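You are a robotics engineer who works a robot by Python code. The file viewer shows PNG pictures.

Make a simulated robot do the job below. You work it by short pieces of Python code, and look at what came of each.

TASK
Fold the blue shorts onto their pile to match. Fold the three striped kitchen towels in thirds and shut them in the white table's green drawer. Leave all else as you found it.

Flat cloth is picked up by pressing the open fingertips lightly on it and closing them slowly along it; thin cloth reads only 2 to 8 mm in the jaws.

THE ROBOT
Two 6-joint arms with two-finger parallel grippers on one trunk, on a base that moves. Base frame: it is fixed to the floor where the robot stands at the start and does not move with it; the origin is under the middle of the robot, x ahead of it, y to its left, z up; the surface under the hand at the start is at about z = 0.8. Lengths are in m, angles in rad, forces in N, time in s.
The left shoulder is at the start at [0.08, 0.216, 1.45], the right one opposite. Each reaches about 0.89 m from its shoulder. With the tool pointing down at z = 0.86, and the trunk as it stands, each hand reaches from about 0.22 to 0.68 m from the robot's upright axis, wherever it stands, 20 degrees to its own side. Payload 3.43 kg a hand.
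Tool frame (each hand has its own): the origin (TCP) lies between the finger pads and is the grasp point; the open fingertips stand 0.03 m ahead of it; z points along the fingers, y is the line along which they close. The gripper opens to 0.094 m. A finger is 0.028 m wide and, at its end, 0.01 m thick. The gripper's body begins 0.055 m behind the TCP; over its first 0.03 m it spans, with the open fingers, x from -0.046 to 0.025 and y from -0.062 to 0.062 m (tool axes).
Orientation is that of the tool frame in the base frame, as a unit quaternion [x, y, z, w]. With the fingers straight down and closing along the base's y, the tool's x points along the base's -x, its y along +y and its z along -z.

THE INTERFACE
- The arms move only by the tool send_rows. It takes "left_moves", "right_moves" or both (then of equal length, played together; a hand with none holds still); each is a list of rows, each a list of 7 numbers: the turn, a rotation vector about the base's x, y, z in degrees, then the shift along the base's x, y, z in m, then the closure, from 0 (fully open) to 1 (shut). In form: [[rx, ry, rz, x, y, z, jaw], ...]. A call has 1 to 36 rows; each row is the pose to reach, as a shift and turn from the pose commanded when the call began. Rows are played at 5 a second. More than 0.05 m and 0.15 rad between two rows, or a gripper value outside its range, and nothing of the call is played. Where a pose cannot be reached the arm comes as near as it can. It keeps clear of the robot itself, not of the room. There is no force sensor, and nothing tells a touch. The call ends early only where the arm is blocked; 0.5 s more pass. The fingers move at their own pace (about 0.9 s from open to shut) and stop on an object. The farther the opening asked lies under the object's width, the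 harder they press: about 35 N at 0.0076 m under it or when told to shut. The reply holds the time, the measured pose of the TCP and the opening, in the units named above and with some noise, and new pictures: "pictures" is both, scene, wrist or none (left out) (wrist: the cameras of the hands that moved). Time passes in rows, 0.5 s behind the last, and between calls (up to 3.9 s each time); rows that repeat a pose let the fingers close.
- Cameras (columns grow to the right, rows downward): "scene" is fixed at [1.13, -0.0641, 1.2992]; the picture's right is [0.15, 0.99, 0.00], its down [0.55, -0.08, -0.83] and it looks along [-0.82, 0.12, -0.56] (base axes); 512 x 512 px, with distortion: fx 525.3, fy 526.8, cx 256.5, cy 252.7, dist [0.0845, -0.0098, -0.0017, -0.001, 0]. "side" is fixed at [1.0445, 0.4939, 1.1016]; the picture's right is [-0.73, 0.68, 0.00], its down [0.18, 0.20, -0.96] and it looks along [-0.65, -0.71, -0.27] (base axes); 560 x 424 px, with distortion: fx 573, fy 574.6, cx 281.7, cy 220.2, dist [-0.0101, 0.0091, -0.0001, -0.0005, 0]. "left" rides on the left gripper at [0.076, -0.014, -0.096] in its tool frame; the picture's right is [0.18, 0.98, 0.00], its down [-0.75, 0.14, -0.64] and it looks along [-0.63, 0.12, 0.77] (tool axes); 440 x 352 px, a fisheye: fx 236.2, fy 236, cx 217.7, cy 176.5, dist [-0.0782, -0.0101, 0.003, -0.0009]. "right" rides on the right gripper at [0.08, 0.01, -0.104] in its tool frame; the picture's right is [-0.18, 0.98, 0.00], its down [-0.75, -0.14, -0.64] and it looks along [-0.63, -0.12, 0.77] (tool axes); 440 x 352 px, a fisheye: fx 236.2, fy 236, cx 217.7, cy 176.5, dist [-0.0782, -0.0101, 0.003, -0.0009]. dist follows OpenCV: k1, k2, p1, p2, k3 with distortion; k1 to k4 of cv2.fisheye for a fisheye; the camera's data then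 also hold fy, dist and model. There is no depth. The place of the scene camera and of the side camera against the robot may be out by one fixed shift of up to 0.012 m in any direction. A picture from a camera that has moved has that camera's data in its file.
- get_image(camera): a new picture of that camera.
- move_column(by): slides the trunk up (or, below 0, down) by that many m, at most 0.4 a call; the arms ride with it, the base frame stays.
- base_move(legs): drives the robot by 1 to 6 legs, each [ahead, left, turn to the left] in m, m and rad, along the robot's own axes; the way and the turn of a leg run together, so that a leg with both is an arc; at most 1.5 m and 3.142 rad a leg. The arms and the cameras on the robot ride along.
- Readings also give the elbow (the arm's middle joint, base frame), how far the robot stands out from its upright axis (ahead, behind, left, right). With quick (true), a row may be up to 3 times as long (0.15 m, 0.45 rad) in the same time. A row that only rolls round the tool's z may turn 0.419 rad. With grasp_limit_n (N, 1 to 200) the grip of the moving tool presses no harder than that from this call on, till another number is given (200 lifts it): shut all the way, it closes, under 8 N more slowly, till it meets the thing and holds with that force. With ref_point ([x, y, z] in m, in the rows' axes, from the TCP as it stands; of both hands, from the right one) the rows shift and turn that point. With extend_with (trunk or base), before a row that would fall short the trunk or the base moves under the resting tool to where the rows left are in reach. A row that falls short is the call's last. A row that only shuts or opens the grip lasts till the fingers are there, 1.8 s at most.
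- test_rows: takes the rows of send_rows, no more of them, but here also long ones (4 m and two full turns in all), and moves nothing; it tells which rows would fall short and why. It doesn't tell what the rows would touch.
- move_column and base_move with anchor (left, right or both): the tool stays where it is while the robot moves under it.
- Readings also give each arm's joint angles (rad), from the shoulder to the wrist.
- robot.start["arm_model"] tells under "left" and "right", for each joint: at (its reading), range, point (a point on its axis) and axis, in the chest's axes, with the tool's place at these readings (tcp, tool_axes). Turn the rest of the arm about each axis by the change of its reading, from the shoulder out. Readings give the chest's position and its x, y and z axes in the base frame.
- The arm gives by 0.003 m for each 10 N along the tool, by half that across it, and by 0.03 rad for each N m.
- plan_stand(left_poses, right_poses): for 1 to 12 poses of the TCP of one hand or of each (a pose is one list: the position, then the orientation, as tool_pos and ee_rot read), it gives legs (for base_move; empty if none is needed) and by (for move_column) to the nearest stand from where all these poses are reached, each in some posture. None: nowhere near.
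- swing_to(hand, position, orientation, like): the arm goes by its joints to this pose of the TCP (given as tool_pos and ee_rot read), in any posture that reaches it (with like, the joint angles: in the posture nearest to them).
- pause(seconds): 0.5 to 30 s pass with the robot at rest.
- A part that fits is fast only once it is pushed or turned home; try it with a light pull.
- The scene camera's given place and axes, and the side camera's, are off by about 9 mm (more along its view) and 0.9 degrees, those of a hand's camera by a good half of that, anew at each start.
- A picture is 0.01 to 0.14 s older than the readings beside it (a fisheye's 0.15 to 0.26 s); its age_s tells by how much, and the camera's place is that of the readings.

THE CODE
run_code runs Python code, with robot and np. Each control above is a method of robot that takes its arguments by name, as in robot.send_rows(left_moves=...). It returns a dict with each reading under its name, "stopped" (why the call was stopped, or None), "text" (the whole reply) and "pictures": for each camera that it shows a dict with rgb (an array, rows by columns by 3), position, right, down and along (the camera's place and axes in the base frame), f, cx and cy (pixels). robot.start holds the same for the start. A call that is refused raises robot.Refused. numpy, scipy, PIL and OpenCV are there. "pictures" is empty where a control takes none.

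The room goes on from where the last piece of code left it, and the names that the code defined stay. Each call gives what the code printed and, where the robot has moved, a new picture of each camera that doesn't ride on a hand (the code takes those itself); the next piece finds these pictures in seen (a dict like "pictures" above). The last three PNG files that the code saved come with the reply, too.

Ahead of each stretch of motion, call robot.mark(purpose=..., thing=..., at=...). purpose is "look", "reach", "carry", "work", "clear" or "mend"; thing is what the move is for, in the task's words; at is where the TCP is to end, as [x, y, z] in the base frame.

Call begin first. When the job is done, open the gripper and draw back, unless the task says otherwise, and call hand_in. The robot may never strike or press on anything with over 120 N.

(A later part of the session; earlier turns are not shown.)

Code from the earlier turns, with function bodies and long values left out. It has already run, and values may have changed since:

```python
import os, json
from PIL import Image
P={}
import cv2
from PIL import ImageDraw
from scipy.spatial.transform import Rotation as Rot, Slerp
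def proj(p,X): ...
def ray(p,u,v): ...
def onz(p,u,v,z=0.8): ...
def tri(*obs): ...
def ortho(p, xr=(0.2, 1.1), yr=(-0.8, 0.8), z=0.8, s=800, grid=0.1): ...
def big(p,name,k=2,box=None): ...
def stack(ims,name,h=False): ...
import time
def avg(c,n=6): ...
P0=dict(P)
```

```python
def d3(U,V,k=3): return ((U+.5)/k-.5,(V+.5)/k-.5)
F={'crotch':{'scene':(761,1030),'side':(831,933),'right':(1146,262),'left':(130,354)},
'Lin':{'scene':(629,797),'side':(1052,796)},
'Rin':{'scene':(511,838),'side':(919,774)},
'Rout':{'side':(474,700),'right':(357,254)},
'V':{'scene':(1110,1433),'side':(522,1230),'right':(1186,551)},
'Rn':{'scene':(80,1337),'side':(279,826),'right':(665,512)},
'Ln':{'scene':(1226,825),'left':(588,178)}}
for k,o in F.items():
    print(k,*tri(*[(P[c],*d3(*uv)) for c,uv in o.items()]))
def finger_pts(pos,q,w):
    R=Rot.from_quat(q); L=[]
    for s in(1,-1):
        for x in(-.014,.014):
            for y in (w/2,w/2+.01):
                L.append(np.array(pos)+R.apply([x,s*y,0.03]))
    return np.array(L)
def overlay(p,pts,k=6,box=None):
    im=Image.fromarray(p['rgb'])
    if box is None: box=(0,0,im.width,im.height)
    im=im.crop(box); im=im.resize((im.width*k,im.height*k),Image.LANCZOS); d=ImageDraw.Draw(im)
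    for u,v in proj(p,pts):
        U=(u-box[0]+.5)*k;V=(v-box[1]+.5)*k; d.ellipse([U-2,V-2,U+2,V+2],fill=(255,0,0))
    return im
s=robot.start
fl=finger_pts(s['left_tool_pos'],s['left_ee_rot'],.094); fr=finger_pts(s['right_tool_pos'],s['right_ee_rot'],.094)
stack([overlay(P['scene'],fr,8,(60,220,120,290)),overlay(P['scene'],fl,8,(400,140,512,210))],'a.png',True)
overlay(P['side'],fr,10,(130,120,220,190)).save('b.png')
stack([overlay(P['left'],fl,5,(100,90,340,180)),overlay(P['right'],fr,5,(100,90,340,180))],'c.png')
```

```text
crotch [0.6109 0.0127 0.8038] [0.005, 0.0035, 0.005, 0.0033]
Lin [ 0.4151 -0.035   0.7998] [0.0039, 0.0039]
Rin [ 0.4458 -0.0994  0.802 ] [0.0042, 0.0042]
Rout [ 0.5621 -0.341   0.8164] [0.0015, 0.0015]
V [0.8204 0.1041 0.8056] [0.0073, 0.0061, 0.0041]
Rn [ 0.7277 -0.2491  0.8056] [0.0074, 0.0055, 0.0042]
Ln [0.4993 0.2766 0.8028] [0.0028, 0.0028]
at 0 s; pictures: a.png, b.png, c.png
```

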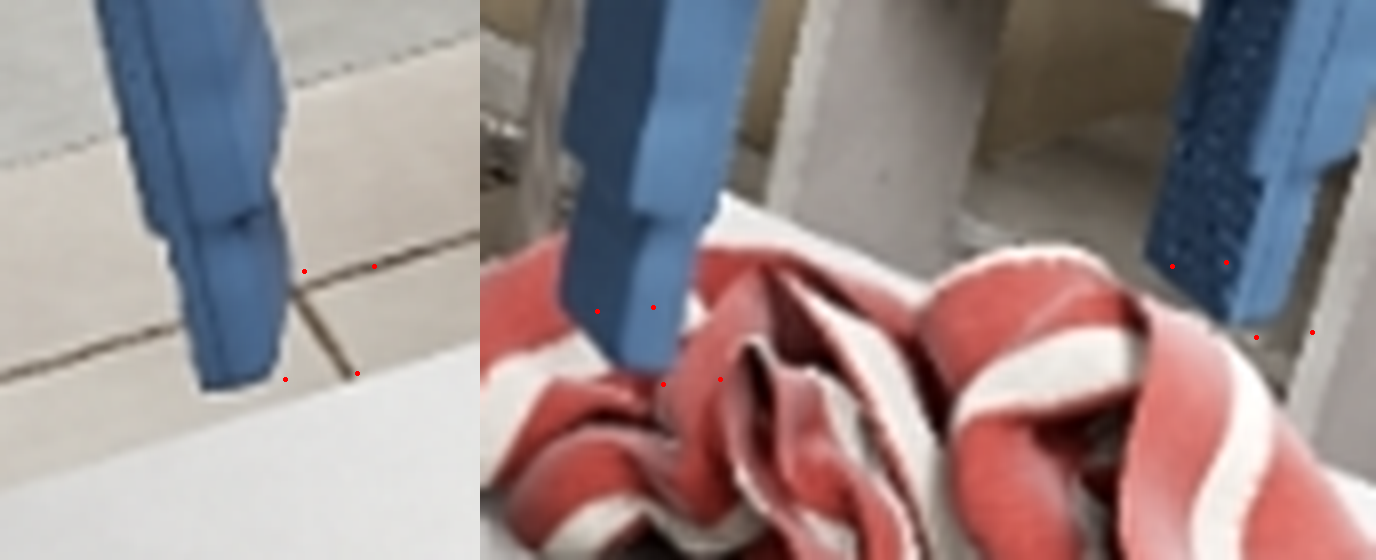

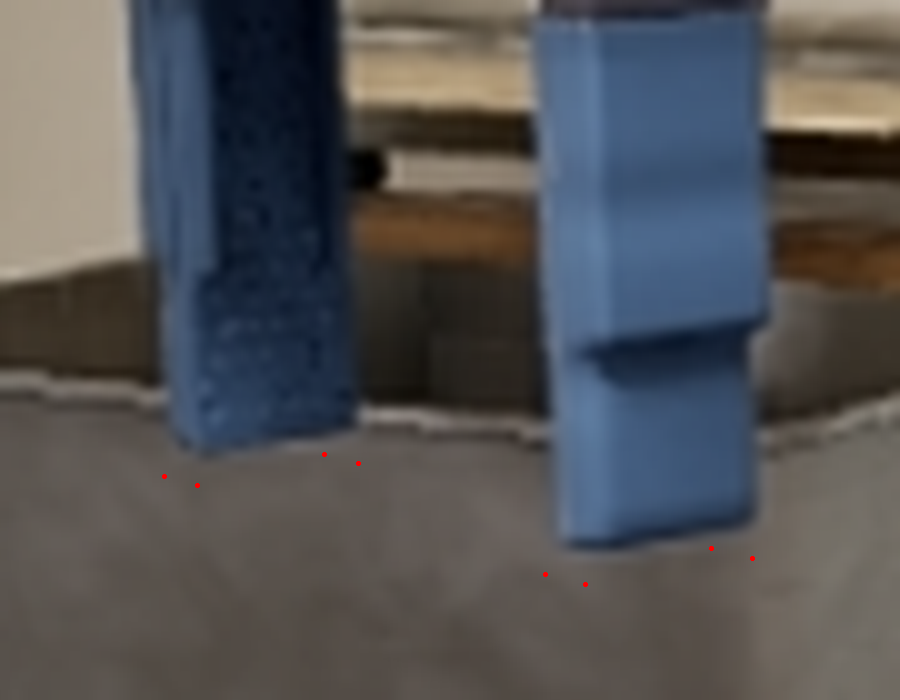

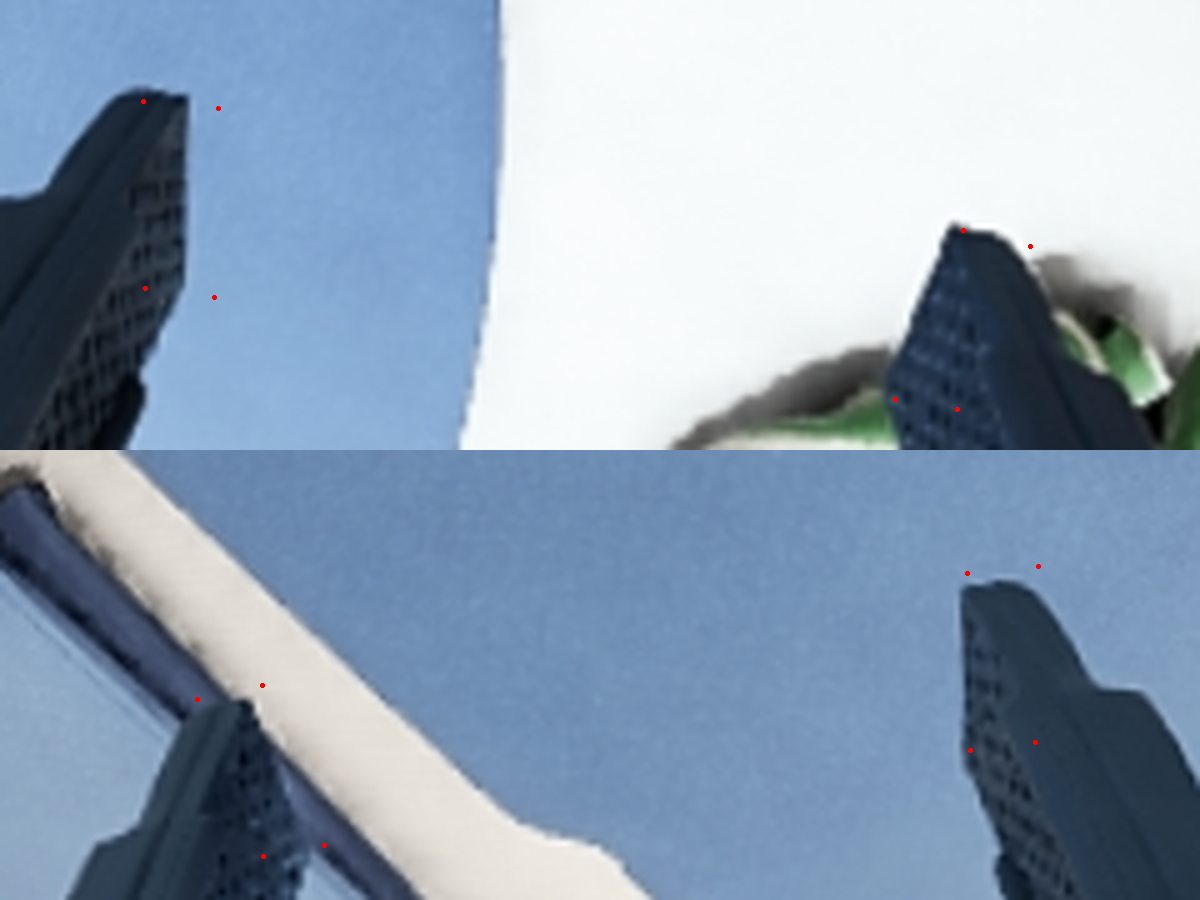

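```python
from scipy.optimize import least_squares
CAMS=['scene','side','left','right']
CAL={c:np.zeros(6) for c in CAMS}
def corr(p,c,par=None):
    par=CAL[c] if par is None else par
    raw=p.get('raw',p)
    A=np.stack([raw['right'],raw['down'],raw['along']],1)
    U,_,Vt=np.linalg.svd(A);A=U@Vt
    B=A@Rot.from_rotvec(par[:3]).as_matrix()
    q=dict(p); q['raw']={k:raw[k] for k in('right','down','along','position')}; q['cam']=c
    q['right'],q['down'],q['along']=B.T; q['position']=raw['position']+A@par[3:]
    return q
OBS=[] # (pic,cam,(u,v),id or xyz, sigma)
for k,o in F.items():
    for c,uv in o.items(): OBS.append((P0[c],c,d3(*uv),k,0.8 if k not in('Rout','Lin','Rin') else 1.3))
def fp(h,s,x,out=0):
    return np.array(robot.start[h+'_tool_pos'])+Rot.from_quat(robot.start[h+'_ee_rot']).apply([x,s*(.047+out),.03])
def cr(U,V,k,x0,y0): return ((U)/k-.5+x0,(V)/k-.5+y0)
OBS+=[(P0['scene'],'scene',cr(202,390,8,60,220),fp('right',1,-.014),1),
(P0['scene'],'scene',cr(678-480,370,8,400,140),fp('left',-1,-.014),1),
(P0['scene'],'scene',cr(1229-480,322,8,400,140),fp('left',1,-.014),1),
(P0['scene'],'scene',cr(1146-480,258,8,400,140),fp('left',1,.014),1),
(P0['side'],'side',cr(203,455,10,130,120),fp('right',-1,-.014),1),
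(P0['side'],'side',cr(357,432,10,130,120),fp('right',-1,.014),1),
(P0['side'],'side',cr(560,546,10,130,120),fp('right',1,-.014),1),
(P0['left'],'left',cr(188,96,5,100,90),fp('left',-1,.014),1),
(P0['left'],'left',cr(185,282,5,100,90),fp('left',-1,-.014),1),
(P0['left'],'left',cr(953,224,5,100,90),fp('left',1,.014),1),
(P0['left'],'left',cr(885,388,5,100,90),fp('left',1,-.014),1),
(P0['right'],'right',cr(250,701-450,5,100,90),fp('right',-1,.014),1),
(P0['right'],'right',cr(311,858-450,5,100,90),fp('right',-1,-.014),1.5),
(P0['right'],'right',cr(961,589-450,5,100,90),fp('right',1,.014),1),
(P0['right'],'right',cr(964,762-450,5,100,90),fp('right',1,-.014),1)]
def bundle(planar=('crotch','V','Rn','Ln'),verbose=True):
    ids=sorted({o[3] for o in OBS if isinstance(o[3],str)})
    X0=[tri(*[(corr(o[0],o[1]),*o[2]) for o in OBS if isinstance(o[3],str) and o[3]==i])[0] for i in ids]
    def res(x):
        cal={c:x[6*i:6*i+6] for i,c in enumerate(CAMS)}; X=dict(zip(ids,x[24:].reshape(-1,3))); r=[]
        for p,c,uv,i,sg in OBS:
            r+=list((proj(corr(p,c,cal[c]),X[i] if isinstance(i,str) else i)-uv)/sg)
        for c in CAMS:
            k=1 if c in('scene','side') else .55
            r+=list(cal[c][:3]/(k*.011))+list(cal[c][3:]/(k*.008))
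        zs=np.array([X[i][2] for i in planar]); r+=list((zs-zs.mean())/.0012)
        return np.array(r)
    x=np.concatenate([CAL[c] for c in CAMS]+X0); s=least_squares(res,x,x_scale=.01,loss='soft_l1',f_scale=2)
    for i,c in enumerate(CAMS): CAL[c]=s.x[6*i:6*i+6].copy()
    X=dict(zip(ids,s.x[24:].reshape(-1,3)))
    if verbose:
        print(CAL); print(X); print(np.round(res(s.x)[:2*len(OBS)],1))
    return X
X=bundle()
```

```text
{'scene': array([-0.0062,  0.005 ,  0.0027,  0.0055, -0.0047,  0.0104]), 'side': array([-0.0056,  0.0075,  0.0023, -0.0072,  0.0006, -0.0046]), 'left': array([-0.0014,  0.0007, -0.0071,  0.0027,  0.0007,  0.0037]), 'right': array([ 0.0026, -0.0031, -0.0023,  0.002 , -0.0017,  0.0009])}
{'Lin': array([ 0.4239, -0.0254,  0.801 ]), 'Ln': array([0.5024, 0.281 , 0.8035]), 'Rin': array([ 0.4544, -0.0887,  0.8036]), 'Rn': array([ 0.7269, -0.2441,  0.8035]), 'Rout': array([ 0.5621, -0.3428,  0.8101]), 'V': array([0.821 , 0.1068, 0.8032]), 'crotch': array([0.6134, 0.0175, 0.8025])}
[-0.5  0.2  0.4 -0.5  0.3 -0.2  0.4  0.9  0.  -0.3 -0.2  0.3  0.  -0.3 -0.2  0.3 -0.7 -0.3  0.2 -0.5  0.4 -0.5 -0.5  0.1 -0.6 -0.7 -0.1 -0.2  0.3  0.8 -0.2
  0.5  1.1  0.5 -0.7 -0.8 -0.3  0.3  0.7  0.1 -0.5  0.6 -0.8 -0.4  0.2 -0.1  0.8 -0.1 -0.3 -0.4  0.5 -0.8  0.4  0.7 -0.  -0.7 -0.5  1.1  0.1 -0.3  0.4  0.3
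 -0.1 -0.4 -0.   0.8]
at 0 s; pictures: none, as the robot has not moved
```

```python
for c in CAMS: P[c]=corr(P0[c],c)
pts=[onz(P['scene'],*d3(*a),0.8) for a in [(0,898),(535,731),(860,627),(1190,524)]]+[onz(P['right'],*d3(*a),0.8) for a in [(32,516),(240,130)]]+[onz(P['side'],*d3(*a),0.8) for a in [(1230,767),(700,692)]]
pts=np.array(pts);print(pts)
a,b=np.polyfit(pts[:,1],pts[:,0],1); print(np.degrees(np.arctan(-a)),b,pts[:,0]-a*pts[:,1]-b)
TH=np.arctan(-a)
RT=Rot.from_euler('z',TH)
def T2B(p): return RT.apply(np.asarray(p,float))
def B2T(p): return RT.inv().apply(np.asarray(p,float))
print(B2T(pts))
for k in X: print(k,B2T(X[k]))
def toT(p):
    q=dict(p)
    for k in('right','down','along','position'): q[k]=B2T(p[k])
    return q
def orthoT(p,ur=(0.2,1.1),vr=(-1.0,0.5),z=0.8,s=800,grid=0.1): return ortho(toT(p),ur,vr,z,s,grid)
stack([orthoT(P['scene'],z=.803),orthoT(P['side'],z=.803)],'o1.png')
stack([orthoT(P['left'],z=.803),orthoT(P['right'],z=.803)],'o2.png')
print('pile corner near-left',B2T(tri((P['side'],*cr(1130,295,8,0,180)),(P['right'],*cr(540,183,6,0,70)))[0]))
print('pile V',*(lambda r:(B2T(r[0]),r[1]))(tri((P['side'],*cr(372,632,8,0,180)),(P['right'],*cr(1180,803,6,0,70)))))
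print('pile near-right',*(lambda r:(B2T(r[0]),r[1]))(tri((P['side'],*cr(205,186,8,0,180)),(P['right'],*cr(183,688,6,0,70)))))
```

```text
[[ 0.4608 -0.3334  0.8   ]
 [ 0.3508 -0.0734  0.8   ]
 [ 0.2612  0.135   0.8   ]
 [ 0.1541  0.3951  0.8   ]
 [ 0.635  -0.7327  0.8   ]
 [ 0.4824 -0.3879  0.8   ]
 [ 0.3187  0.0084  0.8   ]
 [ 0.4373 -0.2894  0.8   ]]
23.003419664559864 0.3196798896894528 [-0.0004 -0.0001 -0.0012  0.0021  0.0043 -0.002   0.0026 -0.0053]
[[ 0.2939 -0.487   0.8   ]
 [ 0.2942 -0.2047  0.8   ]
 [ 0.2931  0.0222  0.8   ]
 [ 0.2962  0.3035  0.8   ]
 [ 0.2982 -0.9226  0.8   ]
 [ 0.2924 -0.5455  0.8   ]
 [ 0.2966 -0.1168  0.8   ]
 [ 0.2894 -0.4372  0.8   ]]
Lin [ 0.3803 -0.189   0.801 ]
Ln [0.5722 0.0623 0.8035]
Rin [ 0.3837 -0.2592  0.8036]
Rn [ 0.5737 -0.5088  0.8035]
Rout [ 0.3835 -0.5352  0.8101]
V [ 0.7975 -0.2225  0.8032]
crotch [ 0.5715 -0.2236  0.8025]
pile corner near-left [ 0.372  -0.5731  0.8309]
pile V [ 0.5942 -0.5698  0.8252] [0.003, 0.003]
pile near-right [ 0.3707 -0.8491  0.8249] [0.0041, 0.0041]
at 0 s; pictures: o1.png, o2.png
```

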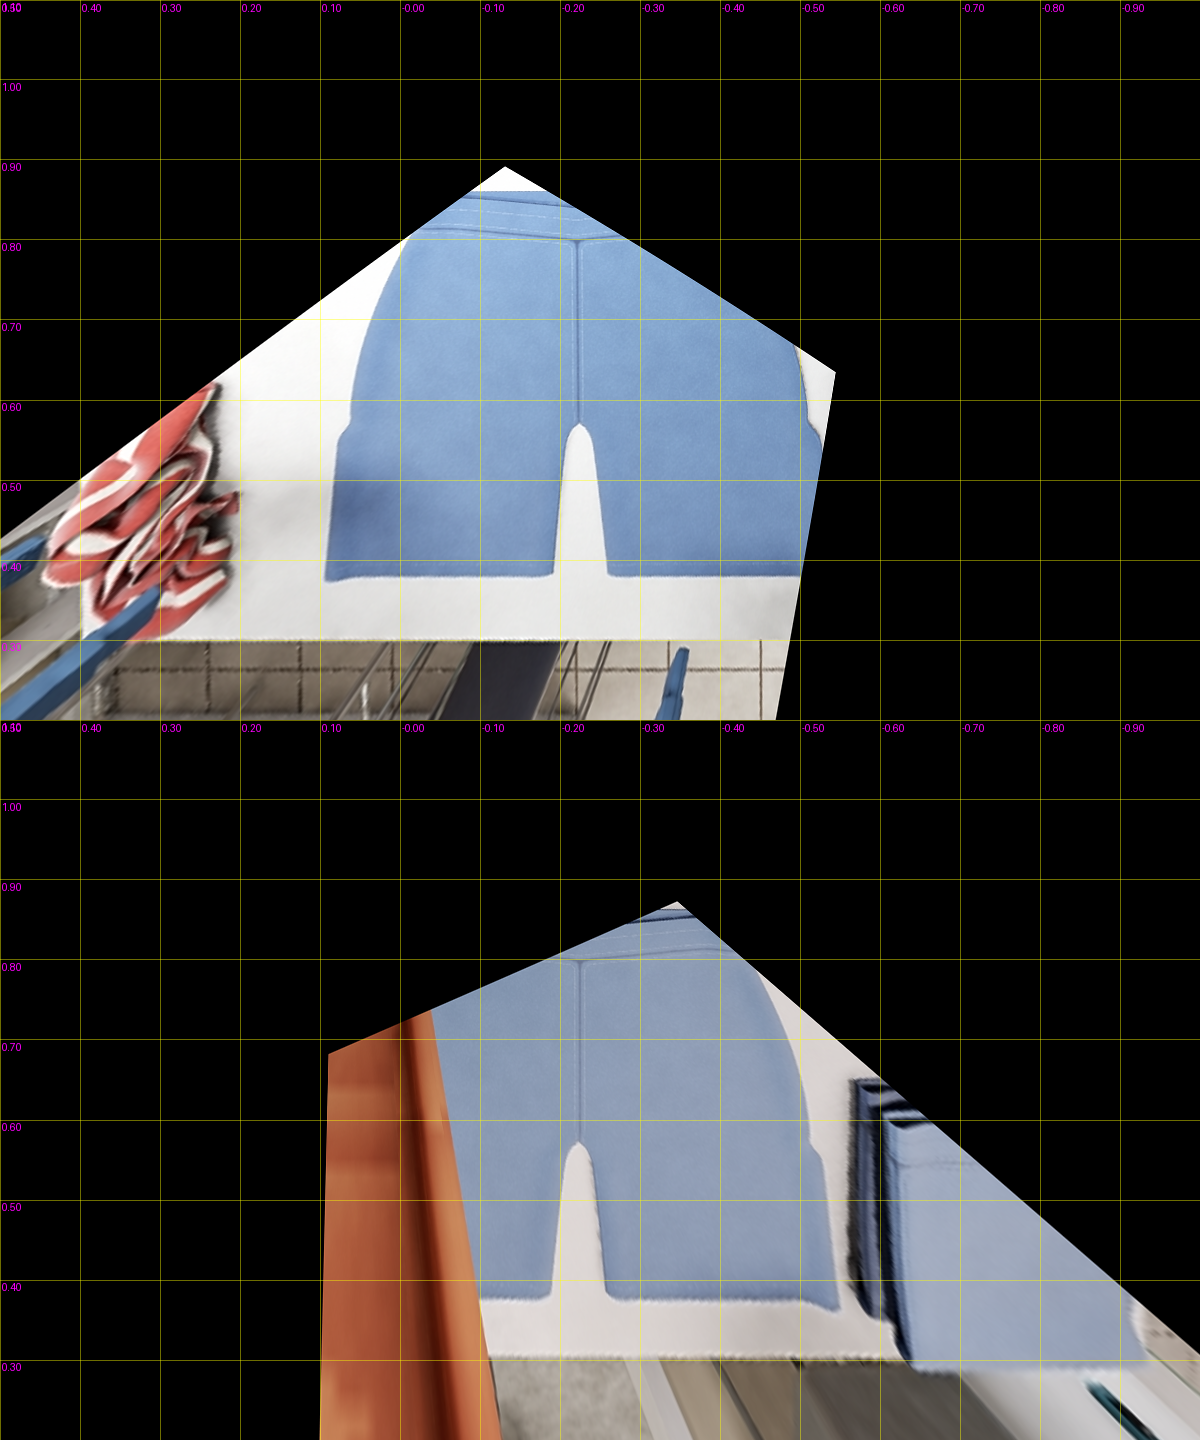

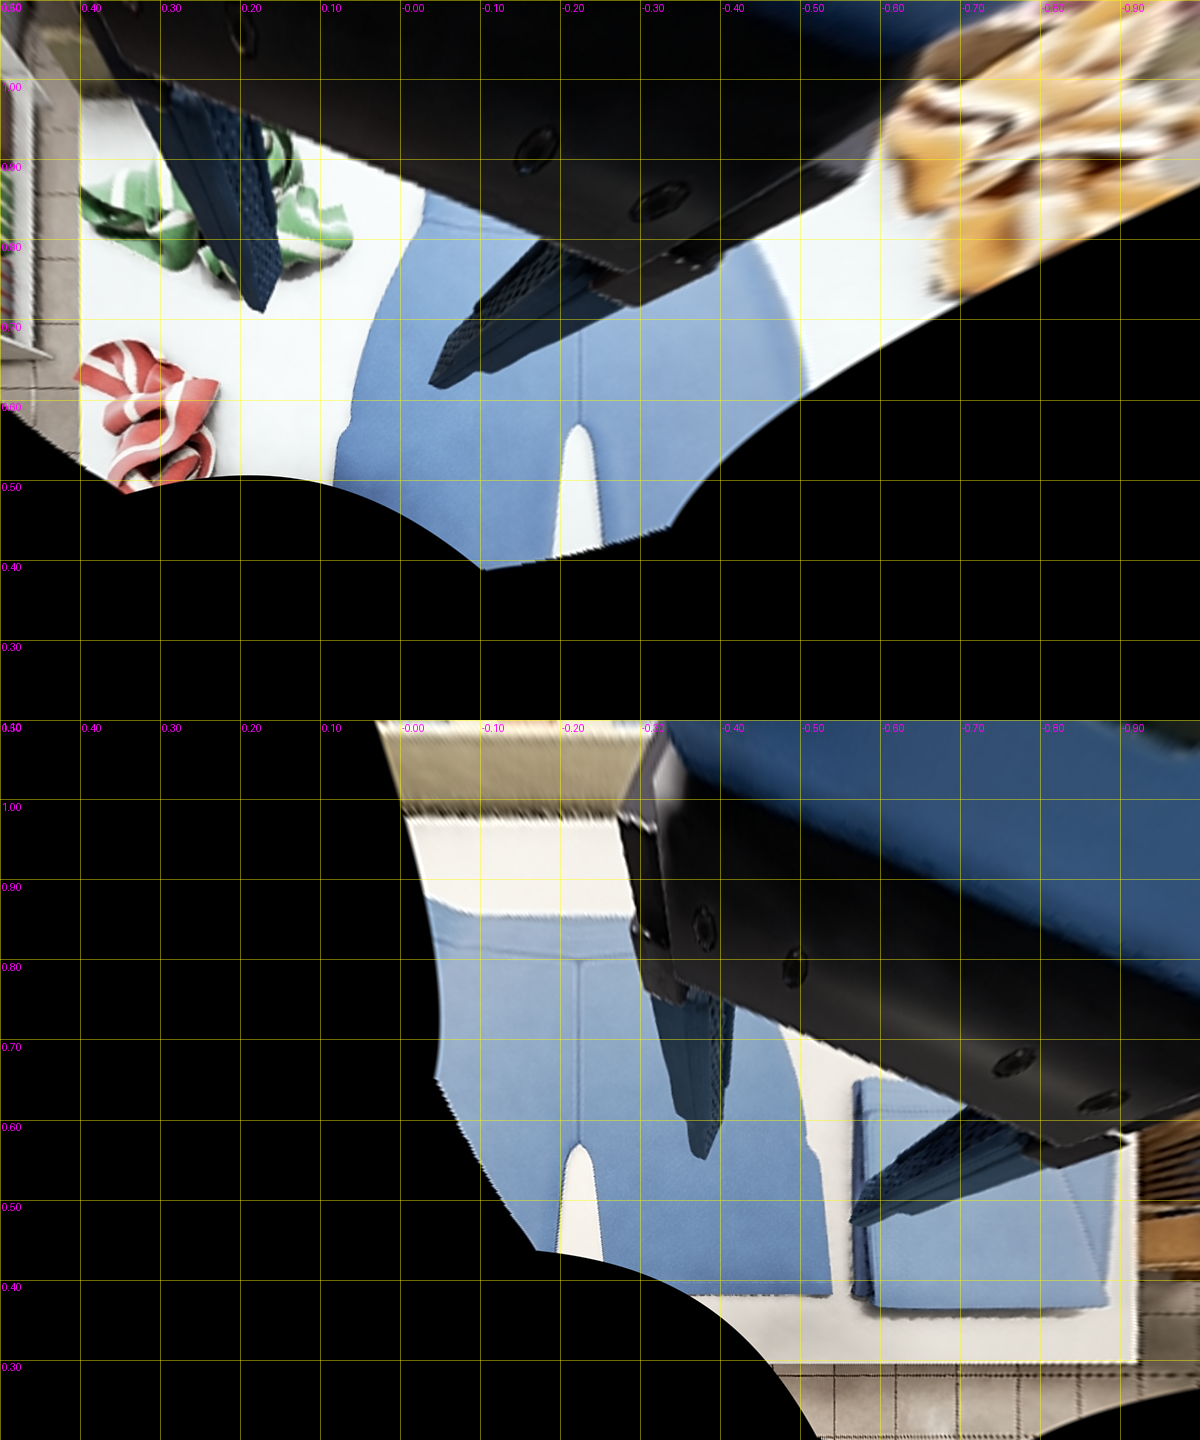

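```python
AM=robot.start['arm_model']
class S: pass
st=S(); st.r=robot.start
st.cmd={h:(np.array(robot.start[h+'_tool_pos']),Rot.from_quat(robot.start[h+'_ee_rot'])) for h in('left','right')}
st.jaw={'left':0.,'right':0.}
JI=[0,1,3,4,5,6]
def fk(h,q):
    m=AM[h]; R=np.eye(3); t=np.zeros(3); pts=[]
    for i in range(7):
        pt=np.array(m['point'][i]); pts.append(R@pt+t)
        if i==2: continue
        Ri=Rot.from_rotvec(np.array(m['axis'][i])/np.linalg.norm(m['axis'][i])*(q[i]-m['at'][i])).as_matrix()
        t=R@(pt-Ri@pt)+t; R=R@Ri
    return R@np.array(m['tcp'])+t, R@np.array(m['tool_axes']).T, np.array(pts)
def ik(h,pos,R,q0=None):
    # pos,R in chest frame
    m=AM[h]; lo=np.array([m['range'][i][0] for i in JI])+.01; hi=np.array([m['range'][i][1] for i in JI])-.01
    q0=np.array(m['at'] if q0 is None else q0,float)
    def f(x):
        q=np.zeros(7);q[JI]=x; p,Rm,_=fk(h,q)
        return np.r_[p-pos,0.2*Rot.from_matrix(Rm@R.T).as_rotvec()]
    s=least_squares(f,np.clip(q0[JI],lo+1e-4,hi-1e-4),bounds=(lo,hi),max_nfev=40)
    q=np.zeros(7);q[JI]=s.x; return q,np.linalg.norm(s.fun)
DOWN=Rot.from_quat([0,1,0,0])
def ori(yaw=0,pitch=0,roll=0):
    # table frame. yaw about z; then pitch>0: fingers lean to +u; roll>0: fingers lean to +v
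    return Rot.from_euler('x',roll,degrees=True)*Rot.from_euler('y',-pitch,degrees=True)*Rot.from_euler('z',yaw,degrees=True)*DOWN
def ori2(yaw=0,pitch=0,roll=0):
    # lean in the hand's own yawed frame
    return Rot.from_euler('z',yaw,degrees=True)*Rot.from_euler('x',roll,degrees=True)*Rot.from_euler('y',-pitch,degrees=True)*DOWN
def stand_now():
    x,y,a=st.r['robot x, y, heading']; p=B2T([x,y,0]); return np.array([p[0],p[1],np.degrees(a-TH),st.r['chest position'][2]])
def ikT(h,p,R,stand,q0=None):
    Rs=Rot.from_euler('z',stand[2],degrees=True); o=np.array([stand[0],stand[1],stand[3]])
    q,e=ik(h,Rs.inv().apply(np.array(p)-o),(Rs.inv()*R).as_matrix(),q0)
    tp,Rm,pts=fk(h,q); return q,e,Rs.apply(np.vstack([pts[[1,3,5]],tp]))+o
def armdist(A,B):
    t=np.linspace(0,1,12)[:,None]
    a=np.vstack([A[i]+(A[i+1]-A[i])*t for i in range(3)]); b=np.vstack([B[i]+(B[i+1]-B[i])*t for i in range(3)])
    return np.linalg.norm(a[:,None]-b[None],axis=2).min()
def cur(h):
    p,R=st.cmd[h]; return B2T(p),RT.inv()*R
def meas(h):
    return B2T(st.r[h+'_tool_pos']),RT.inv()*Rot.from_quat(st.r[h+'_ee_rot'])
def sync(hs=('left','right')):
    for h in hs: st.cmd[h]=(np.array(st.r[h+'_tool_pos']),Rot.from_quat(st.r[h+'_ee_rot']))
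def upd(r):
    d=dict(st.r); d.update({k:v for k,v in r.items() if v is not None or k=='stopped'}); st.r=d
def show():
    r=st.r; print('t',r['clock'],'stopped',r['stopped'],'stand',stand_now())
    for h in('left','right'):
        p,R=meas(h); pc,Rc=cur(h)
        print(h,'T',p,'err',p-pc,'rot err %.1f'%np.degrees((R*Rc.inv()).magnitude()),'w',r[h+'_width'],'q',np.round(r[h+'_joint angles'],2))
from scipy.ndimage import gaussian_filter1d
def plan(L=None,R=None,v=0.2,w=0.6,smooth=0.18,durs=None):
    # waypoints: (pos|None, Rot|None, jaw|None) in table frame, same count for both hands; returns sampled poses
    W={h:x for h,x in(('left',L),('right',R)) if x is not None}
    n=len(next(iter(W.values()))); K={}
    for h,ws in W.items():
        p,Rr=cur(h); j=st.jaw[h]; k=[(p,Rr,j)]
        for wp in ws:
            wp=tuple(wp)+(None,)*(3-len(wp))
            p=p if wp[0] is None else np.array(wp[0],float); Rr=Rr if wp[1] is None else wp[1]; j=j if wp[2] is None else wp[2]; k.append((p,Rr,j))
        K[h]=k
    vs=np.broadcast_to(v,n); T=[0]
    for i in range(n):
        d=max(max(np.linalg.norm(k[i+1][0]-k[i][0])/vs[i],(k[i+1][1]*k[i][1].inv()).magnitude()/w,abs(k[i+1][2]-k[i][2])*0.8) for k in K.values())
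        if durs is not None and durs[i]: d=max(d,durs[i])
        T.append(T[-1]+max(d,1e-3))
    T=np.array(T); pad=2*smooth; tot=T[-1]+2*pad*0.75; N=max(1,int(np.ceil(tot/0.2)))
    tt=np.arange(-1,T[-1]+1,0.01); ts=-pad*.75+np.arange(1,N+1)*tot/N; out={}
    for h,k in K.items():
        tc=np.clip(tt,0,T[-1]); Pp=np.stack([np.interp(tc,T,[a[0][i] for a in k]) for i in range(3)],1); J=np.interp(tc,T,[a[2] for a in k])
        Q=Slerp(T,Rot.concatenate([a[1] for a in k]))(tc).as_quat()
        for i in range(1,len(Q)):
            if Q[i]@Q[i-1]<0: Q[i]*=-1
        A=np.c_[Pp,Q]
        if smooth: A=gaussian_filter1d(A,smooth/0.01,axis=0,mode='nearest')
        rows=[]
        for t in ts:
            i=int(np.argmin(abs(tt-t))); rows.append((A[i,:3],Rot.from_quat(A[i,3:]),float(J[i])))
        rows[-1]=k[-1]; out[h]=rows
    return out
def torows(h,poses):
    p0,R0=st.cmd[h]
    return [[*map(float,np.degrees((RT*R*R0.inv()).as_rotvec())),*map(float,T2B(p)-p0),float(np.clip(j,0,1))] for p,R,j in poses]
def check(pl,stand=None,verbose=True):
    stand=stand_now() if stand is None else stand; n=len(next(iter(pl.values()))); qs={h:np.array(st.r[h+'_joint angles']) for h in('left','right')}; E=[];D=[];Z=[];DQ=[]
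    for i in range(n):
        A={};e=[];dq=0
        for h in qs:
            p,R=(pl[h][i][:2] if h in pl else cur(h)); q,ee,A[h]=ikT(h,p,R,stand,qs[h]); dq=max(dq,abs(q-qs[h]).max()); qs[h]=q; e.append(ee)
        E.append(e);D.append(armdist(A['left'],A['right']));Z.append(min(A[h][1,2] for h in A));DQ.append(dq)
    E=np.array(E)
    if verbose: print('rows',n,'ik err',E.max(0),'at',E.argmax(0),'arm dist %.3f at %d'%(min(D),np.argmin(D)),'elbow z %.3f'%min(Z),'dq %.2f'%max(DQ[1:] or [0]),'\n  end q',{h:np.round(q,2) for h,q in qs.items()})
    return E.max(),min(D)
def test(pl):
    n=len(next(iter(pl.values()))); idx=np.unique(np.linspace(0,n-1,min(n,36)).round().astype(int))
    r=robot.test_rows(**{h+'_moves':torows(h,[x[i] for i in idx]) for h,x in pl.items()}); print(r['text'][:700]); return r
def run(pl,**kw):
    n=len(next(iter(pl.values())))
    for a in range(0,n,36):
        r=robot.send_rows(**{h+'_moves':torows(h,x[a:a+36]) for h,x in pl.items()},**kw); upd(r)
        for h,x in pl.items():
            p,R,j=x[min(a+36,n)-1]; st.cmd[h]=(T2B(p),RT*R); st.jaw[h]=j
        if r['stopped']:
            print('STOPPED',r['text']); sync(pl.keys()); show(); return False
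    show(); return True
def mark(purpose,thing,atT): robot.mark(purpose=purpose,thing=thing,at=[float(a) for a in T2B(atT)])
def pic(c,n=1):
    p=corr(avg(c,n),c); P[c]=p; return p
print(stand_now())
pl=plan(R=[((0.30,-0.48,0.99),ori2(0,0)),((0.10,-0.46,0.93),ori2(15,12))])
check(pl); r=test(pl)
```

```text
[ -0.0028   0.0006 -22.8888   1.4493]
rows 13 ik err [0. 0.] at [0 5] arm dist 0.426 at 12 elbow z 1.085 dq 0.16 
  end q {'left': array([ 0.21,  0.3 ,  0.  ,  1.68,  0.  , -1.98, -0.21]), 'right': array([ 0.88, -0.28,  0.  ,  2.09,  0.21, -1.8 , -1.49])}
right hand would fall short: row 11, 12, 13 (row 11: the arm would meet the robot's body; short by 0.004 m and 0.0 rad; no clear posture reaches the last pose from here; it does with the base 0.071 m ahead and 0.071 to the left; it does with the tool turned by [0.035, 0.262, 0.035] rad about the base axes; with extend_with the robot looks for a place from which the rows are in reach)
at 0 s; pictures: scene, side
```

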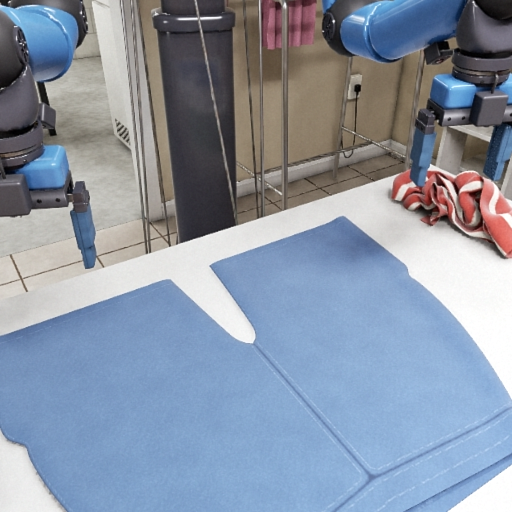

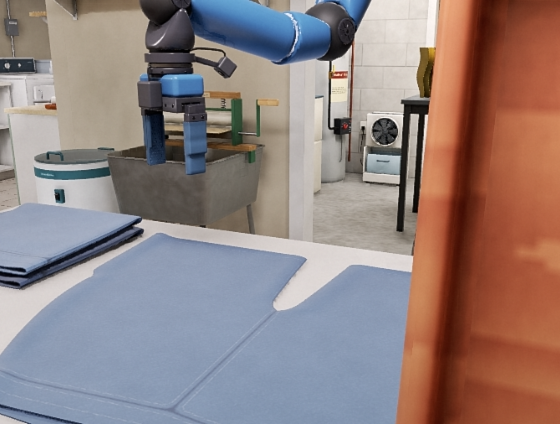

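```python
for tgt,o in [((0.08,-0.55,0.93),ori2(30,5)),((0.10,-0.58,0.92),ori2(35,5)),((0.05,-0.55,0.93),ori2(35,5))]:
    pl=plan(R=[(tgt,o)]); check(pl); r=test(pl)
```

```text
rows 13 ik err [0. 0.] at [0 6] arm dist 0.431 at 12 elbow z 1.086 dq 0.21 
  end q {'left': array([ 0.21,  0.3 ,  0.  ,  1.68,  0.  , -1.98, -0.21]), 'right': array([ 0.94, -0.04,  0.  ,  1.88,  0.09, -1.86, -1.84])}
every row is in reach
rows 13 ik err [0. 0.] at [0 7] arm dist 0.431 at 12 elbow z 1.089 dq 0.21 
  end q {'left': array([ 0.21,  0.3 ,  0.  ,  1.68,  0.  , -1.98, -0.21]), 'right': array([ 0.91,  0.05,  0.  ,  1.74,  0.08, -1.82, -1.9 ])}
every row is in reach
rows 14 ik err [0. 0.] at [0 6] arm dist 0.431 at 13 elbow z 1.086 dq 0.20 
  end q {'left': array([ 0.21,  0.3 ,  0.  ,  1.68,  0.  , -1.98, -0.21]), 'right': array([ 1.03, -0.05,  0.  ,  1.89,  0.08, -1.88, -2.01])}
every row is in reach
at 0 s; pictures: scene, side
```

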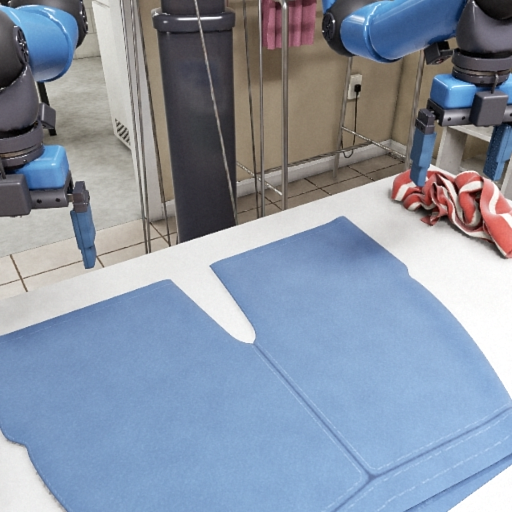

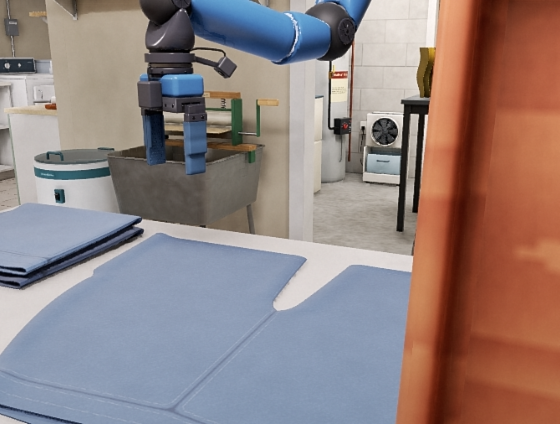

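```python
tgt=(0.07,-0.55,0.92)
pl=plan(R=[(tgt,ori2(30,10))],v=0.22)
mark('look',"the white table's green drawer and the room under the table",tgt)
t0=time.time(); run(pl); print(time.time()-t0)
p=pic('right',3); big(p,'r.png',3); LOOK1=p
```

```text
t 3.0 stopped None stand [ -0.0028   0.0006 -22.8888   1.4493]
left T [0.5958 0.0823 1.0031] err [ 0.0001 -0.0002 -0.0003] rot err 0.0 w 0.0939 q [ 0.21  0.3   0.    1.69  0.   -1.99 -0.21]
right T [ 0.0701 -0.5496  0.92  ] err [0.0001 0.0004 0.    ] rot err 0.2 w 0.0939 q [ 1.03 -0.04  0.    1.84  0.17 -1.86 -1.91]
2.6674442291259766
at 3 s; pictures: scene, side, r.png
```

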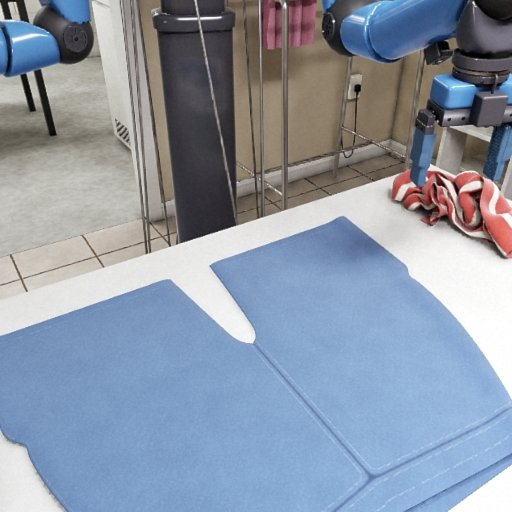

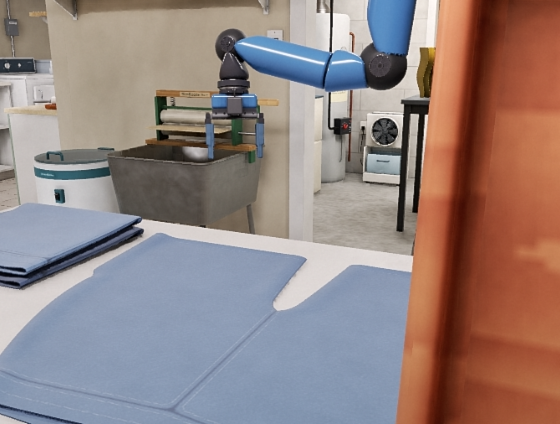

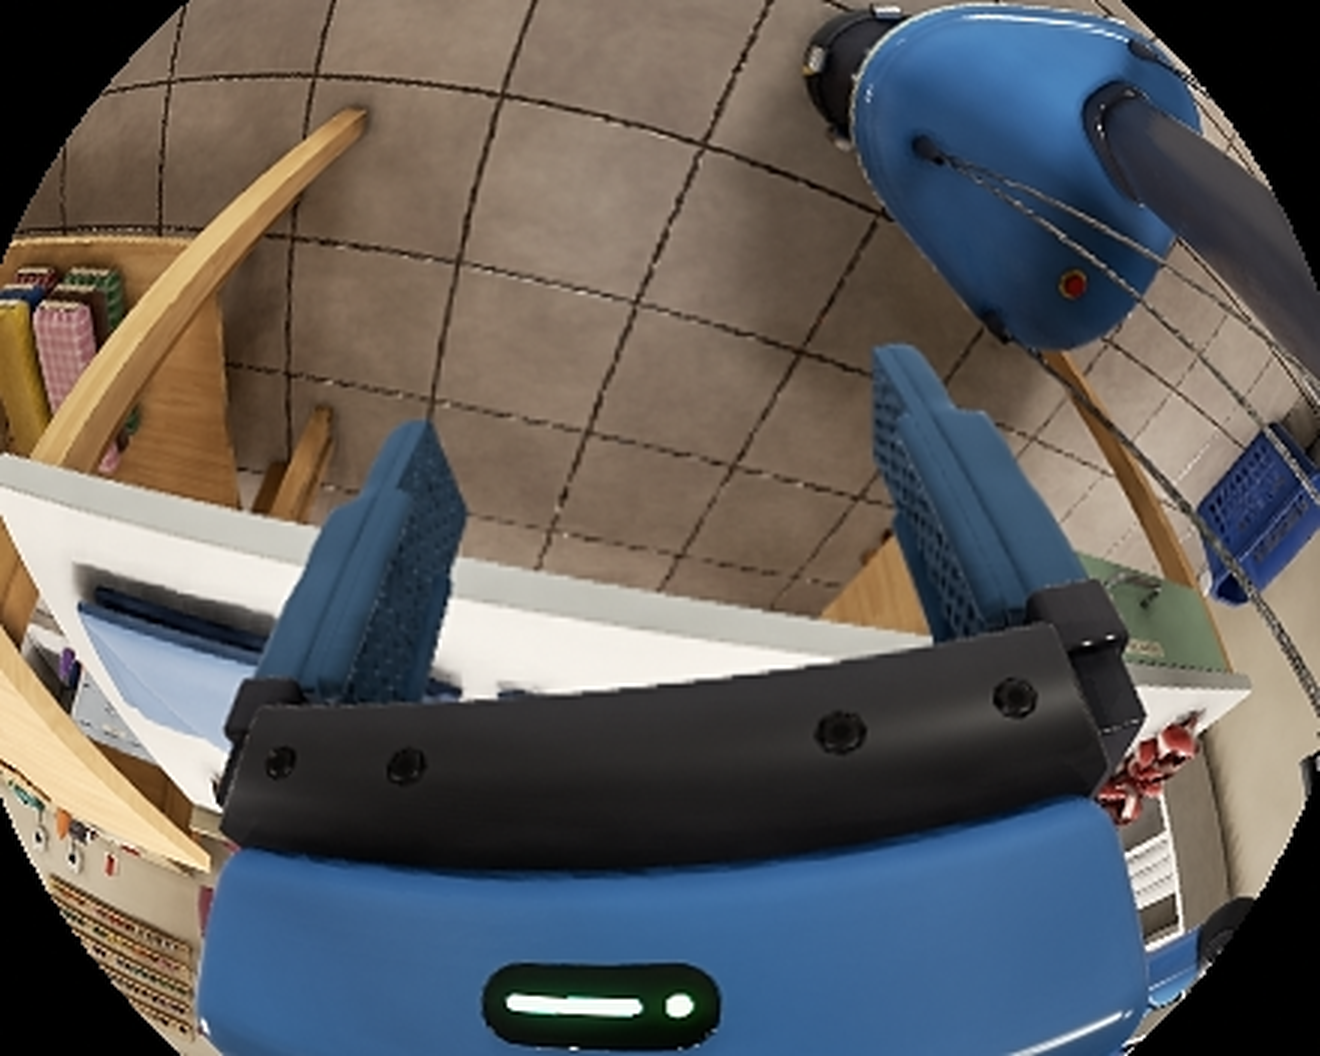

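```python
def planeview(p,o,ex,ey,W,H,s=1000):
    a=(np.arange(int(W*s))+.5)/s; b=(np.arange(int(H*s))+.5)/s
    X=np.array(o)+a[None,:,None]*np.array(ex)+b[:,None,None]*np.array(ey)
    uv=proj(toT(p),X).astype(np.float32)
    return Image.fromarray(cv2.remap(np.ascontiguousarray(p['rgb']),uv[...,0],uv[...,1],cv2.INTER_CUBIC))
def frontview(p,u,vr,zr,s=1000,g=0.1):
    im=planeview(p,(u,vr[1],zr[1]),(0,-1,0),(0,0,-1),vr[1]-vr[0],zr[1]-zr[0],s); d=ImageDraw.Draw(im,'RGBA')
    for v in np.arange(np.ceil(vr[0]/g)*g,vr[1],g): d.line([((vr[1]-v)*s,0),((vr[1]-v)*s,im.height)],fill=(255,255,0,110)); d.text(((vr[1]-v)*s+2,2),f'{v:.2f}',fill=(255,0,255))
    for z in np.arange(np.ceil(zr[0]/g)*g,zr[1],g): d.line([(0,(zr[1]-z)*s),(im.width,(zr[1]-z)*s)],fill=(255,255,0,110)); d.text((2,(zr[1]-z)*s+2),f'{z:.2f}',fill=(255,0,255))
    return im
frontview(p,0.32,(-1.0,0.5),(0,0.9),900).save('a.png')
stack([orthoT(p,(-0.5,1.1),(-1.2,0.8),0.0,400),orthoT(p,(-0.5,1.1),(-1.2,0.8),0.25,400)],'b.png',True)
big(p,'c.png',8,(260,90,440,260))
def onT(p,U,V,z,k=3): return B2T(onz(p,*d3(U,V,k),z))
def onu(p,uv,u):
    q=toT(p); r=ray(q,*uv); return q['position']+r*(u-q['position'][0])/r[0]
print('leg feet',onT(p,362,115,0),onT(p,322,410,0))
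# front stay: plane from the scene camera cut by rays of the hand camera
ps=P['scene']; n=np.cross(ray(ps,*d3(585,0)),ray(ps,*d3(712,675)))
for uv in [(995,325),(1100,405),(1200,520),(1315,710)]:
    r=ray(p,*d3(*uv)); t=(ps['position']-p['position'])@n/(r@n); print('stay',p['position']+t*r)
```

```text
leg feet [ 0.3211 -0.8919  0.    ] [ 0.9414 -0.9043  0.    ]
stay [0.217  0.1094 0.2769]
stay [0.1594 0.078  0.5151]
stay [0.129  0.0513 0.7138]
stay [0.0952 0.0209 0.9398]
at 3 s; pictures: a.png, b.png, c.png
```

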